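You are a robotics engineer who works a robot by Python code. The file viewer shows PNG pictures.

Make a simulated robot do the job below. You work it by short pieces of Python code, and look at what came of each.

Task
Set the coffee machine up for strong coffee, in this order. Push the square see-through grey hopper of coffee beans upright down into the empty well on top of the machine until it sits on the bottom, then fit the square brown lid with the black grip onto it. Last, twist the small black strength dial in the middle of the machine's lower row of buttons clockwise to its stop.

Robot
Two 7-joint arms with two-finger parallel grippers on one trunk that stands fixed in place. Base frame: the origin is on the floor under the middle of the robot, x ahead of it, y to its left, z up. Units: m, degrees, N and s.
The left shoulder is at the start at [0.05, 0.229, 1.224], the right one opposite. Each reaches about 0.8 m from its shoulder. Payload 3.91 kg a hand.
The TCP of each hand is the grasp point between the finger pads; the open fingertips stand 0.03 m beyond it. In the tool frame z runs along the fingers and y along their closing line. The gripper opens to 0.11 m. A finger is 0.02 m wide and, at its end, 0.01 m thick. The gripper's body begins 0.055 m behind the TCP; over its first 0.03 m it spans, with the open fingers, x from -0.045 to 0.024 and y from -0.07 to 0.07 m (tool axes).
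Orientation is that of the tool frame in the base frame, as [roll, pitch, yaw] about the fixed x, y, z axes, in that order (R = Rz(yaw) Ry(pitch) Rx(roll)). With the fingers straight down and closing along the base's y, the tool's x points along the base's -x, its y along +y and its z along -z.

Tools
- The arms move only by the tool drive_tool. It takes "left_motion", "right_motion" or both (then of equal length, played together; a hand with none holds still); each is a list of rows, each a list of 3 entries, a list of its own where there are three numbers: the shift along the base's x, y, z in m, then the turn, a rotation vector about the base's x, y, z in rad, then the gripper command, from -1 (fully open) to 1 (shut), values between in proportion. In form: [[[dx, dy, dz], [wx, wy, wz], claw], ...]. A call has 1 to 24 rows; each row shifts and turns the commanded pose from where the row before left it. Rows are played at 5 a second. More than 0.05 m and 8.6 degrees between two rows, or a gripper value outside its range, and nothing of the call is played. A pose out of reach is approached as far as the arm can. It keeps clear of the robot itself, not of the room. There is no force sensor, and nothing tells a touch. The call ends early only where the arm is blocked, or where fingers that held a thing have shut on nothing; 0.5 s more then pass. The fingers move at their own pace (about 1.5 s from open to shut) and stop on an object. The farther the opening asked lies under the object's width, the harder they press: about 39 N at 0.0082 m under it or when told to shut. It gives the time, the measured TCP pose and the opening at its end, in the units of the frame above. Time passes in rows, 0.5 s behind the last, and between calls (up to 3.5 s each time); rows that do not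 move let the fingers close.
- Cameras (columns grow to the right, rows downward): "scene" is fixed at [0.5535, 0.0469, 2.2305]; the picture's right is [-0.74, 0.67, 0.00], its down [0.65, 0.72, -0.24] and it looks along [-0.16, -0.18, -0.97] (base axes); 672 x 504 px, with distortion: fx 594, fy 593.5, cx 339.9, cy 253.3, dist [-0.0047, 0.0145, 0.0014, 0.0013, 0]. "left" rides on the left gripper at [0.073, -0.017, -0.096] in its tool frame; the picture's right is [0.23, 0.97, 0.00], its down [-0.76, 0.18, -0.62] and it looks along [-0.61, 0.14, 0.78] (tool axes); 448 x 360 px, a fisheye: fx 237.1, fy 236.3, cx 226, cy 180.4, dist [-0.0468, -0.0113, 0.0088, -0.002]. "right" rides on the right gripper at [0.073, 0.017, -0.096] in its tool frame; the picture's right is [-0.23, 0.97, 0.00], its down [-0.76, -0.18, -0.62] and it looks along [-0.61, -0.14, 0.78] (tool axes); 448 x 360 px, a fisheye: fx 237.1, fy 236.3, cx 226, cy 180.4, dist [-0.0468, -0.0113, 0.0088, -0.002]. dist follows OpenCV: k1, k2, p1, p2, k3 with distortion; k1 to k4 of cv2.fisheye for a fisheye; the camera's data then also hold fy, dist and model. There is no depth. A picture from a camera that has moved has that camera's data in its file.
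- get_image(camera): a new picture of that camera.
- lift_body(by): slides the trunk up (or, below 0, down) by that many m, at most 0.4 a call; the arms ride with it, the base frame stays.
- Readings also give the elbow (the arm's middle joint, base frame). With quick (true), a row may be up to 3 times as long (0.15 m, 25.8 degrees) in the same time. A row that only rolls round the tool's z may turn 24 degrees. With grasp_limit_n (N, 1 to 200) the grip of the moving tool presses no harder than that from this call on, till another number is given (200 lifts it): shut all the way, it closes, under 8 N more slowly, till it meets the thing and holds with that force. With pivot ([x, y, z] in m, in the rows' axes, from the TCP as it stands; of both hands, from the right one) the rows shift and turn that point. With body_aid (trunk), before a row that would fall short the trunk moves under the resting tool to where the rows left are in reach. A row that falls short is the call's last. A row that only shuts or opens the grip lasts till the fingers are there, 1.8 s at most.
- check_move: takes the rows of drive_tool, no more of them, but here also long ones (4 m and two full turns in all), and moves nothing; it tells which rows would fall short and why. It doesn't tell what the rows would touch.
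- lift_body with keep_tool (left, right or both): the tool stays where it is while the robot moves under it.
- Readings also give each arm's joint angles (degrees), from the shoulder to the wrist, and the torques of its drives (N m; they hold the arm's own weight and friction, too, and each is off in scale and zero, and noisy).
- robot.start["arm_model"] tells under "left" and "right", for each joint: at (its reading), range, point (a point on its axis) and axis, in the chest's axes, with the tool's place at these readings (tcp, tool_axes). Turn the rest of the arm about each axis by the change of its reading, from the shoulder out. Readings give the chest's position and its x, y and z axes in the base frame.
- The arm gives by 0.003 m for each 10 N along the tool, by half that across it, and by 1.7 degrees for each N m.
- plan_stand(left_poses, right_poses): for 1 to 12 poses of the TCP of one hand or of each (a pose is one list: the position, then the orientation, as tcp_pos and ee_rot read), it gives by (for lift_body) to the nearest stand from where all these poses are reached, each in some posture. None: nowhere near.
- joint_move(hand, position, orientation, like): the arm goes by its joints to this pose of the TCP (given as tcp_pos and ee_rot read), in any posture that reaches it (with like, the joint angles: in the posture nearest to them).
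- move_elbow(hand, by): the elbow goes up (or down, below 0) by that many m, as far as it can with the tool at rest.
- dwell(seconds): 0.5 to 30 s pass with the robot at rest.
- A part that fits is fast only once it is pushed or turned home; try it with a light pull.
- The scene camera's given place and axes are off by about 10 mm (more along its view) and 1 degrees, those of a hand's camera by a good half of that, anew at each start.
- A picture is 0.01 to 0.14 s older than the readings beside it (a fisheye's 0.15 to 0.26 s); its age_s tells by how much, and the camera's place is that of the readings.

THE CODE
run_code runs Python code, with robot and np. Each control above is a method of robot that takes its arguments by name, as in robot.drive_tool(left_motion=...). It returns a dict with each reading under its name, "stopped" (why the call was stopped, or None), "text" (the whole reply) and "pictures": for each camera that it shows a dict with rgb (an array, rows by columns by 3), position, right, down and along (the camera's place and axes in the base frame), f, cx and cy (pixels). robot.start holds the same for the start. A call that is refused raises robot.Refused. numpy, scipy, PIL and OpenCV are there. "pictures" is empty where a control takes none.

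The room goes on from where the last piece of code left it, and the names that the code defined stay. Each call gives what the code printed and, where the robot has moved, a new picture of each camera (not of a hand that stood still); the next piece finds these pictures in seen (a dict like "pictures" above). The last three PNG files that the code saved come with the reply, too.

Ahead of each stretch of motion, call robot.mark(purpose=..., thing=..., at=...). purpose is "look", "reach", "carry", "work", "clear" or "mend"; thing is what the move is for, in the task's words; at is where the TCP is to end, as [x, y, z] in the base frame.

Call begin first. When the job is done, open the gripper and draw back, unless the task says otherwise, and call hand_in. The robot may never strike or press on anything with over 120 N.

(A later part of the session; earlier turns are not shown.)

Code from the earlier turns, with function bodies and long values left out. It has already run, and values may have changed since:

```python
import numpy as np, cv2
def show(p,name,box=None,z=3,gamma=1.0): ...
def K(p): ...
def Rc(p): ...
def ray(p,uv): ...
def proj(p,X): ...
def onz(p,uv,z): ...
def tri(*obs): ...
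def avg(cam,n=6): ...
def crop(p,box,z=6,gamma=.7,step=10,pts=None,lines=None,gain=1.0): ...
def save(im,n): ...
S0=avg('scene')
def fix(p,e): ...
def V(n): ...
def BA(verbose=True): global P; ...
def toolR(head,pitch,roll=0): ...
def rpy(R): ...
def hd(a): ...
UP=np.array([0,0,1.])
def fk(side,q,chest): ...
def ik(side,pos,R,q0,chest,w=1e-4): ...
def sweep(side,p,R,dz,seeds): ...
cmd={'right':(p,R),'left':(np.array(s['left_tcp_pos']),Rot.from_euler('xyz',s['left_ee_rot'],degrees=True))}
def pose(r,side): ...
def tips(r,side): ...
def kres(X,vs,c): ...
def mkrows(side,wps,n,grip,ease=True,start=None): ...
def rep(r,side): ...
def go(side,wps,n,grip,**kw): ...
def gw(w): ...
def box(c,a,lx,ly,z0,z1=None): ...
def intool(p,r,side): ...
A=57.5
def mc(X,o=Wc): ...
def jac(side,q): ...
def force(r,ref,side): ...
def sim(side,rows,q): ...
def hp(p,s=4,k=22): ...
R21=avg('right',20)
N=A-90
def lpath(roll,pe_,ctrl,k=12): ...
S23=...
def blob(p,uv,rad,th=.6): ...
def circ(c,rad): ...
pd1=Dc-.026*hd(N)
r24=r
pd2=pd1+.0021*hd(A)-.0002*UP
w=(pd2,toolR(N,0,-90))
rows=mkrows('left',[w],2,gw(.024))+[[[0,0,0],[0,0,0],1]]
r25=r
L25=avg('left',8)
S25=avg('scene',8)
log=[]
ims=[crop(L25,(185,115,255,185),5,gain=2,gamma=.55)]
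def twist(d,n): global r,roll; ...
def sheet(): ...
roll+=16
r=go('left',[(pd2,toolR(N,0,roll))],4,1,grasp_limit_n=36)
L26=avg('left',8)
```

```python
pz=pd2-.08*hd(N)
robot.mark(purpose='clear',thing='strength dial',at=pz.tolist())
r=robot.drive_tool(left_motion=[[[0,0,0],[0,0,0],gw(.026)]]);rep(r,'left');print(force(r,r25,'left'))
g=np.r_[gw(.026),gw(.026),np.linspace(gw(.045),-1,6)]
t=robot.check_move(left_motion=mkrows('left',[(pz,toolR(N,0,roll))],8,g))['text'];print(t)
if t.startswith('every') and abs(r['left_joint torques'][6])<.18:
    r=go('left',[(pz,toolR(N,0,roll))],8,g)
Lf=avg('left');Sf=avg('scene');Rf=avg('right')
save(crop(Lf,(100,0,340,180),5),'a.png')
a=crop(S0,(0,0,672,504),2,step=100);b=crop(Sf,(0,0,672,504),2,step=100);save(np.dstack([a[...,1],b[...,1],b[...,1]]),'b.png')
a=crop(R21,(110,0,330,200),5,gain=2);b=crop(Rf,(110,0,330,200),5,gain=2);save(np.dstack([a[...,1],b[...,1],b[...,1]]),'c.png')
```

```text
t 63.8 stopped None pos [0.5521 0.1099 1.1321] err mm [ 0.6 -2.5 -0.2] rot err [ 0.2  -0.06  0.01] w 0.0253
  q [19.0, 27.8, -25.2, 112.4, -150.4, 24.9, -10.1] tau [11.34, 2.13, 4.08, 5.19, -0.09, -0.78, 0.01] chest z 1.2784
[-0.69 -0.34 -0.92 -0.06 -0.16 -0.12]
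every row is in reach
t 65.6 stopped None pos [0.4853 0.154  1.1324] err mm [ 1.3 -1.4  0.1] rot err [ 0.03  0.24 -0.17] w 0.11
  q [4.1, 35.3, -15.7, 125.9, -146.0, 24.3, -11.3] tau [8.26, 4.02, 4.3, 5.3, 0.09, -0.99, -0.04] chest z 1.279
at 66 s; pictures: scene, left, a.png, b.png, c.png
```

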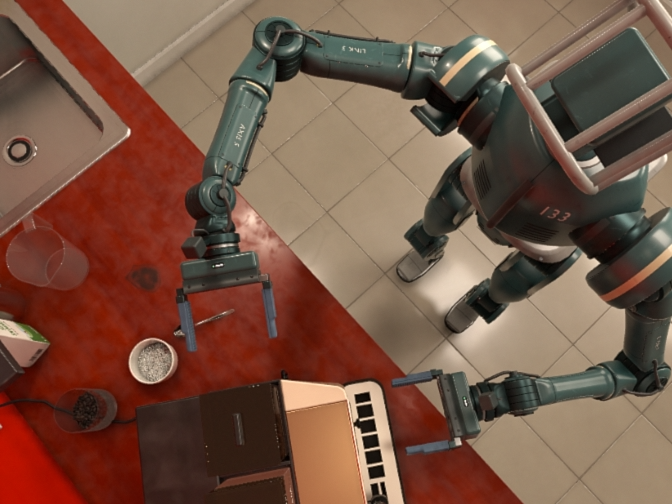

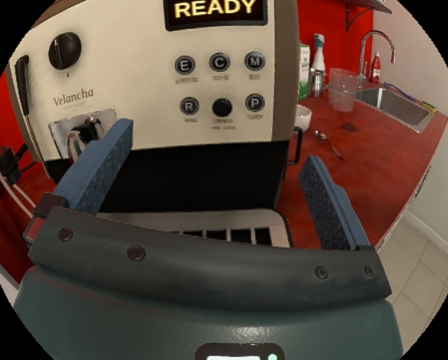

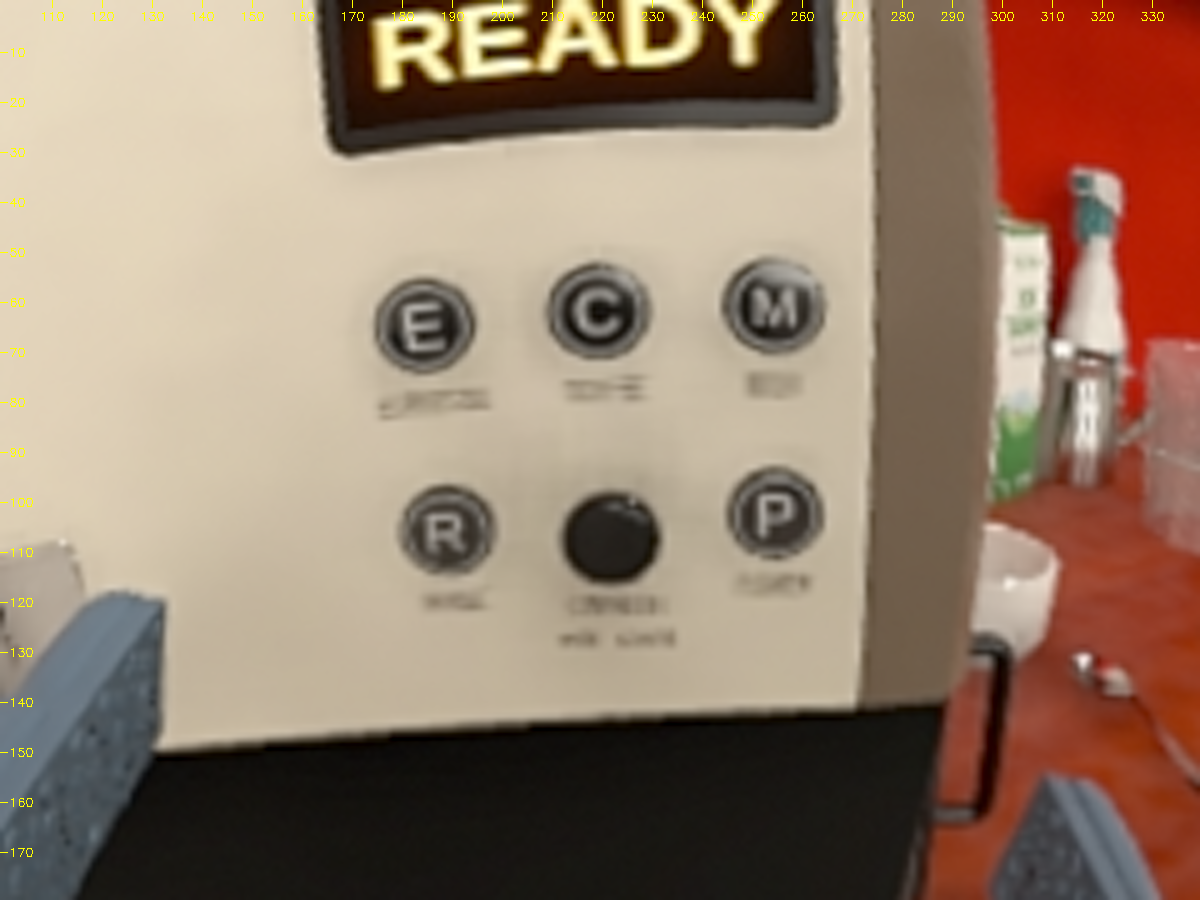

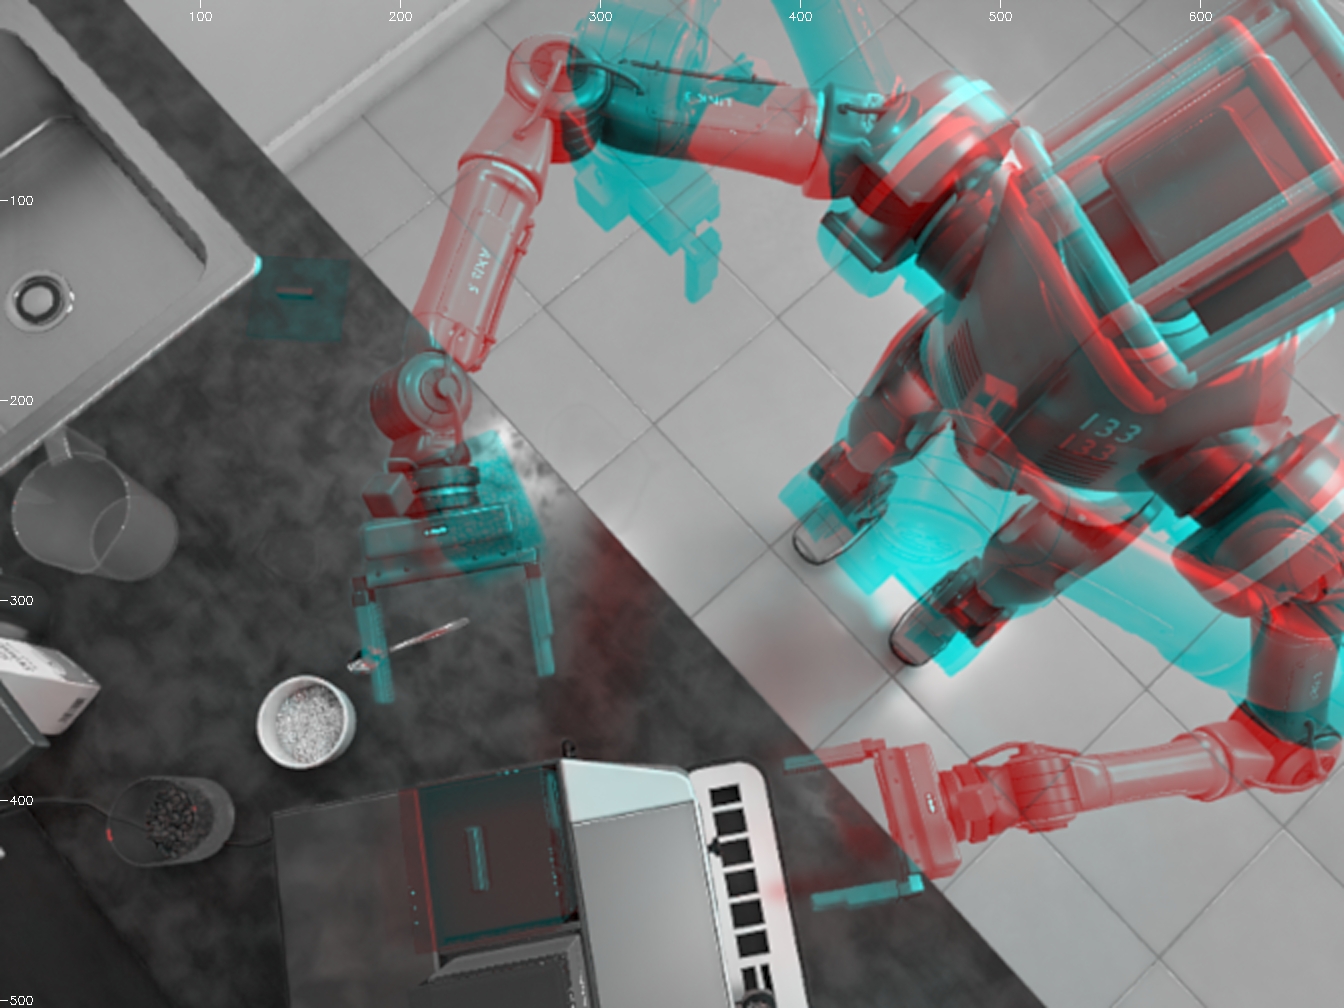

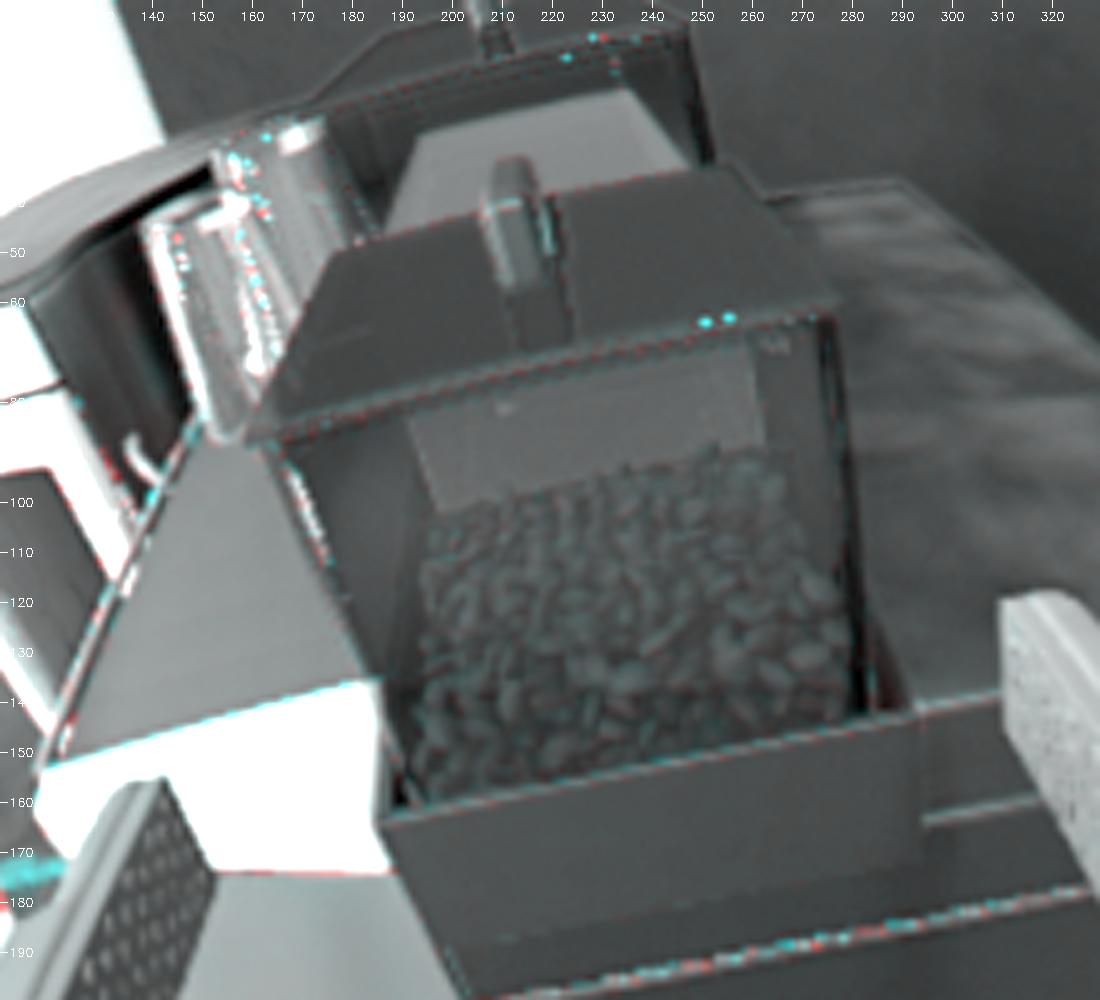

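Request:
hand_in()

```text
Handed in.
```

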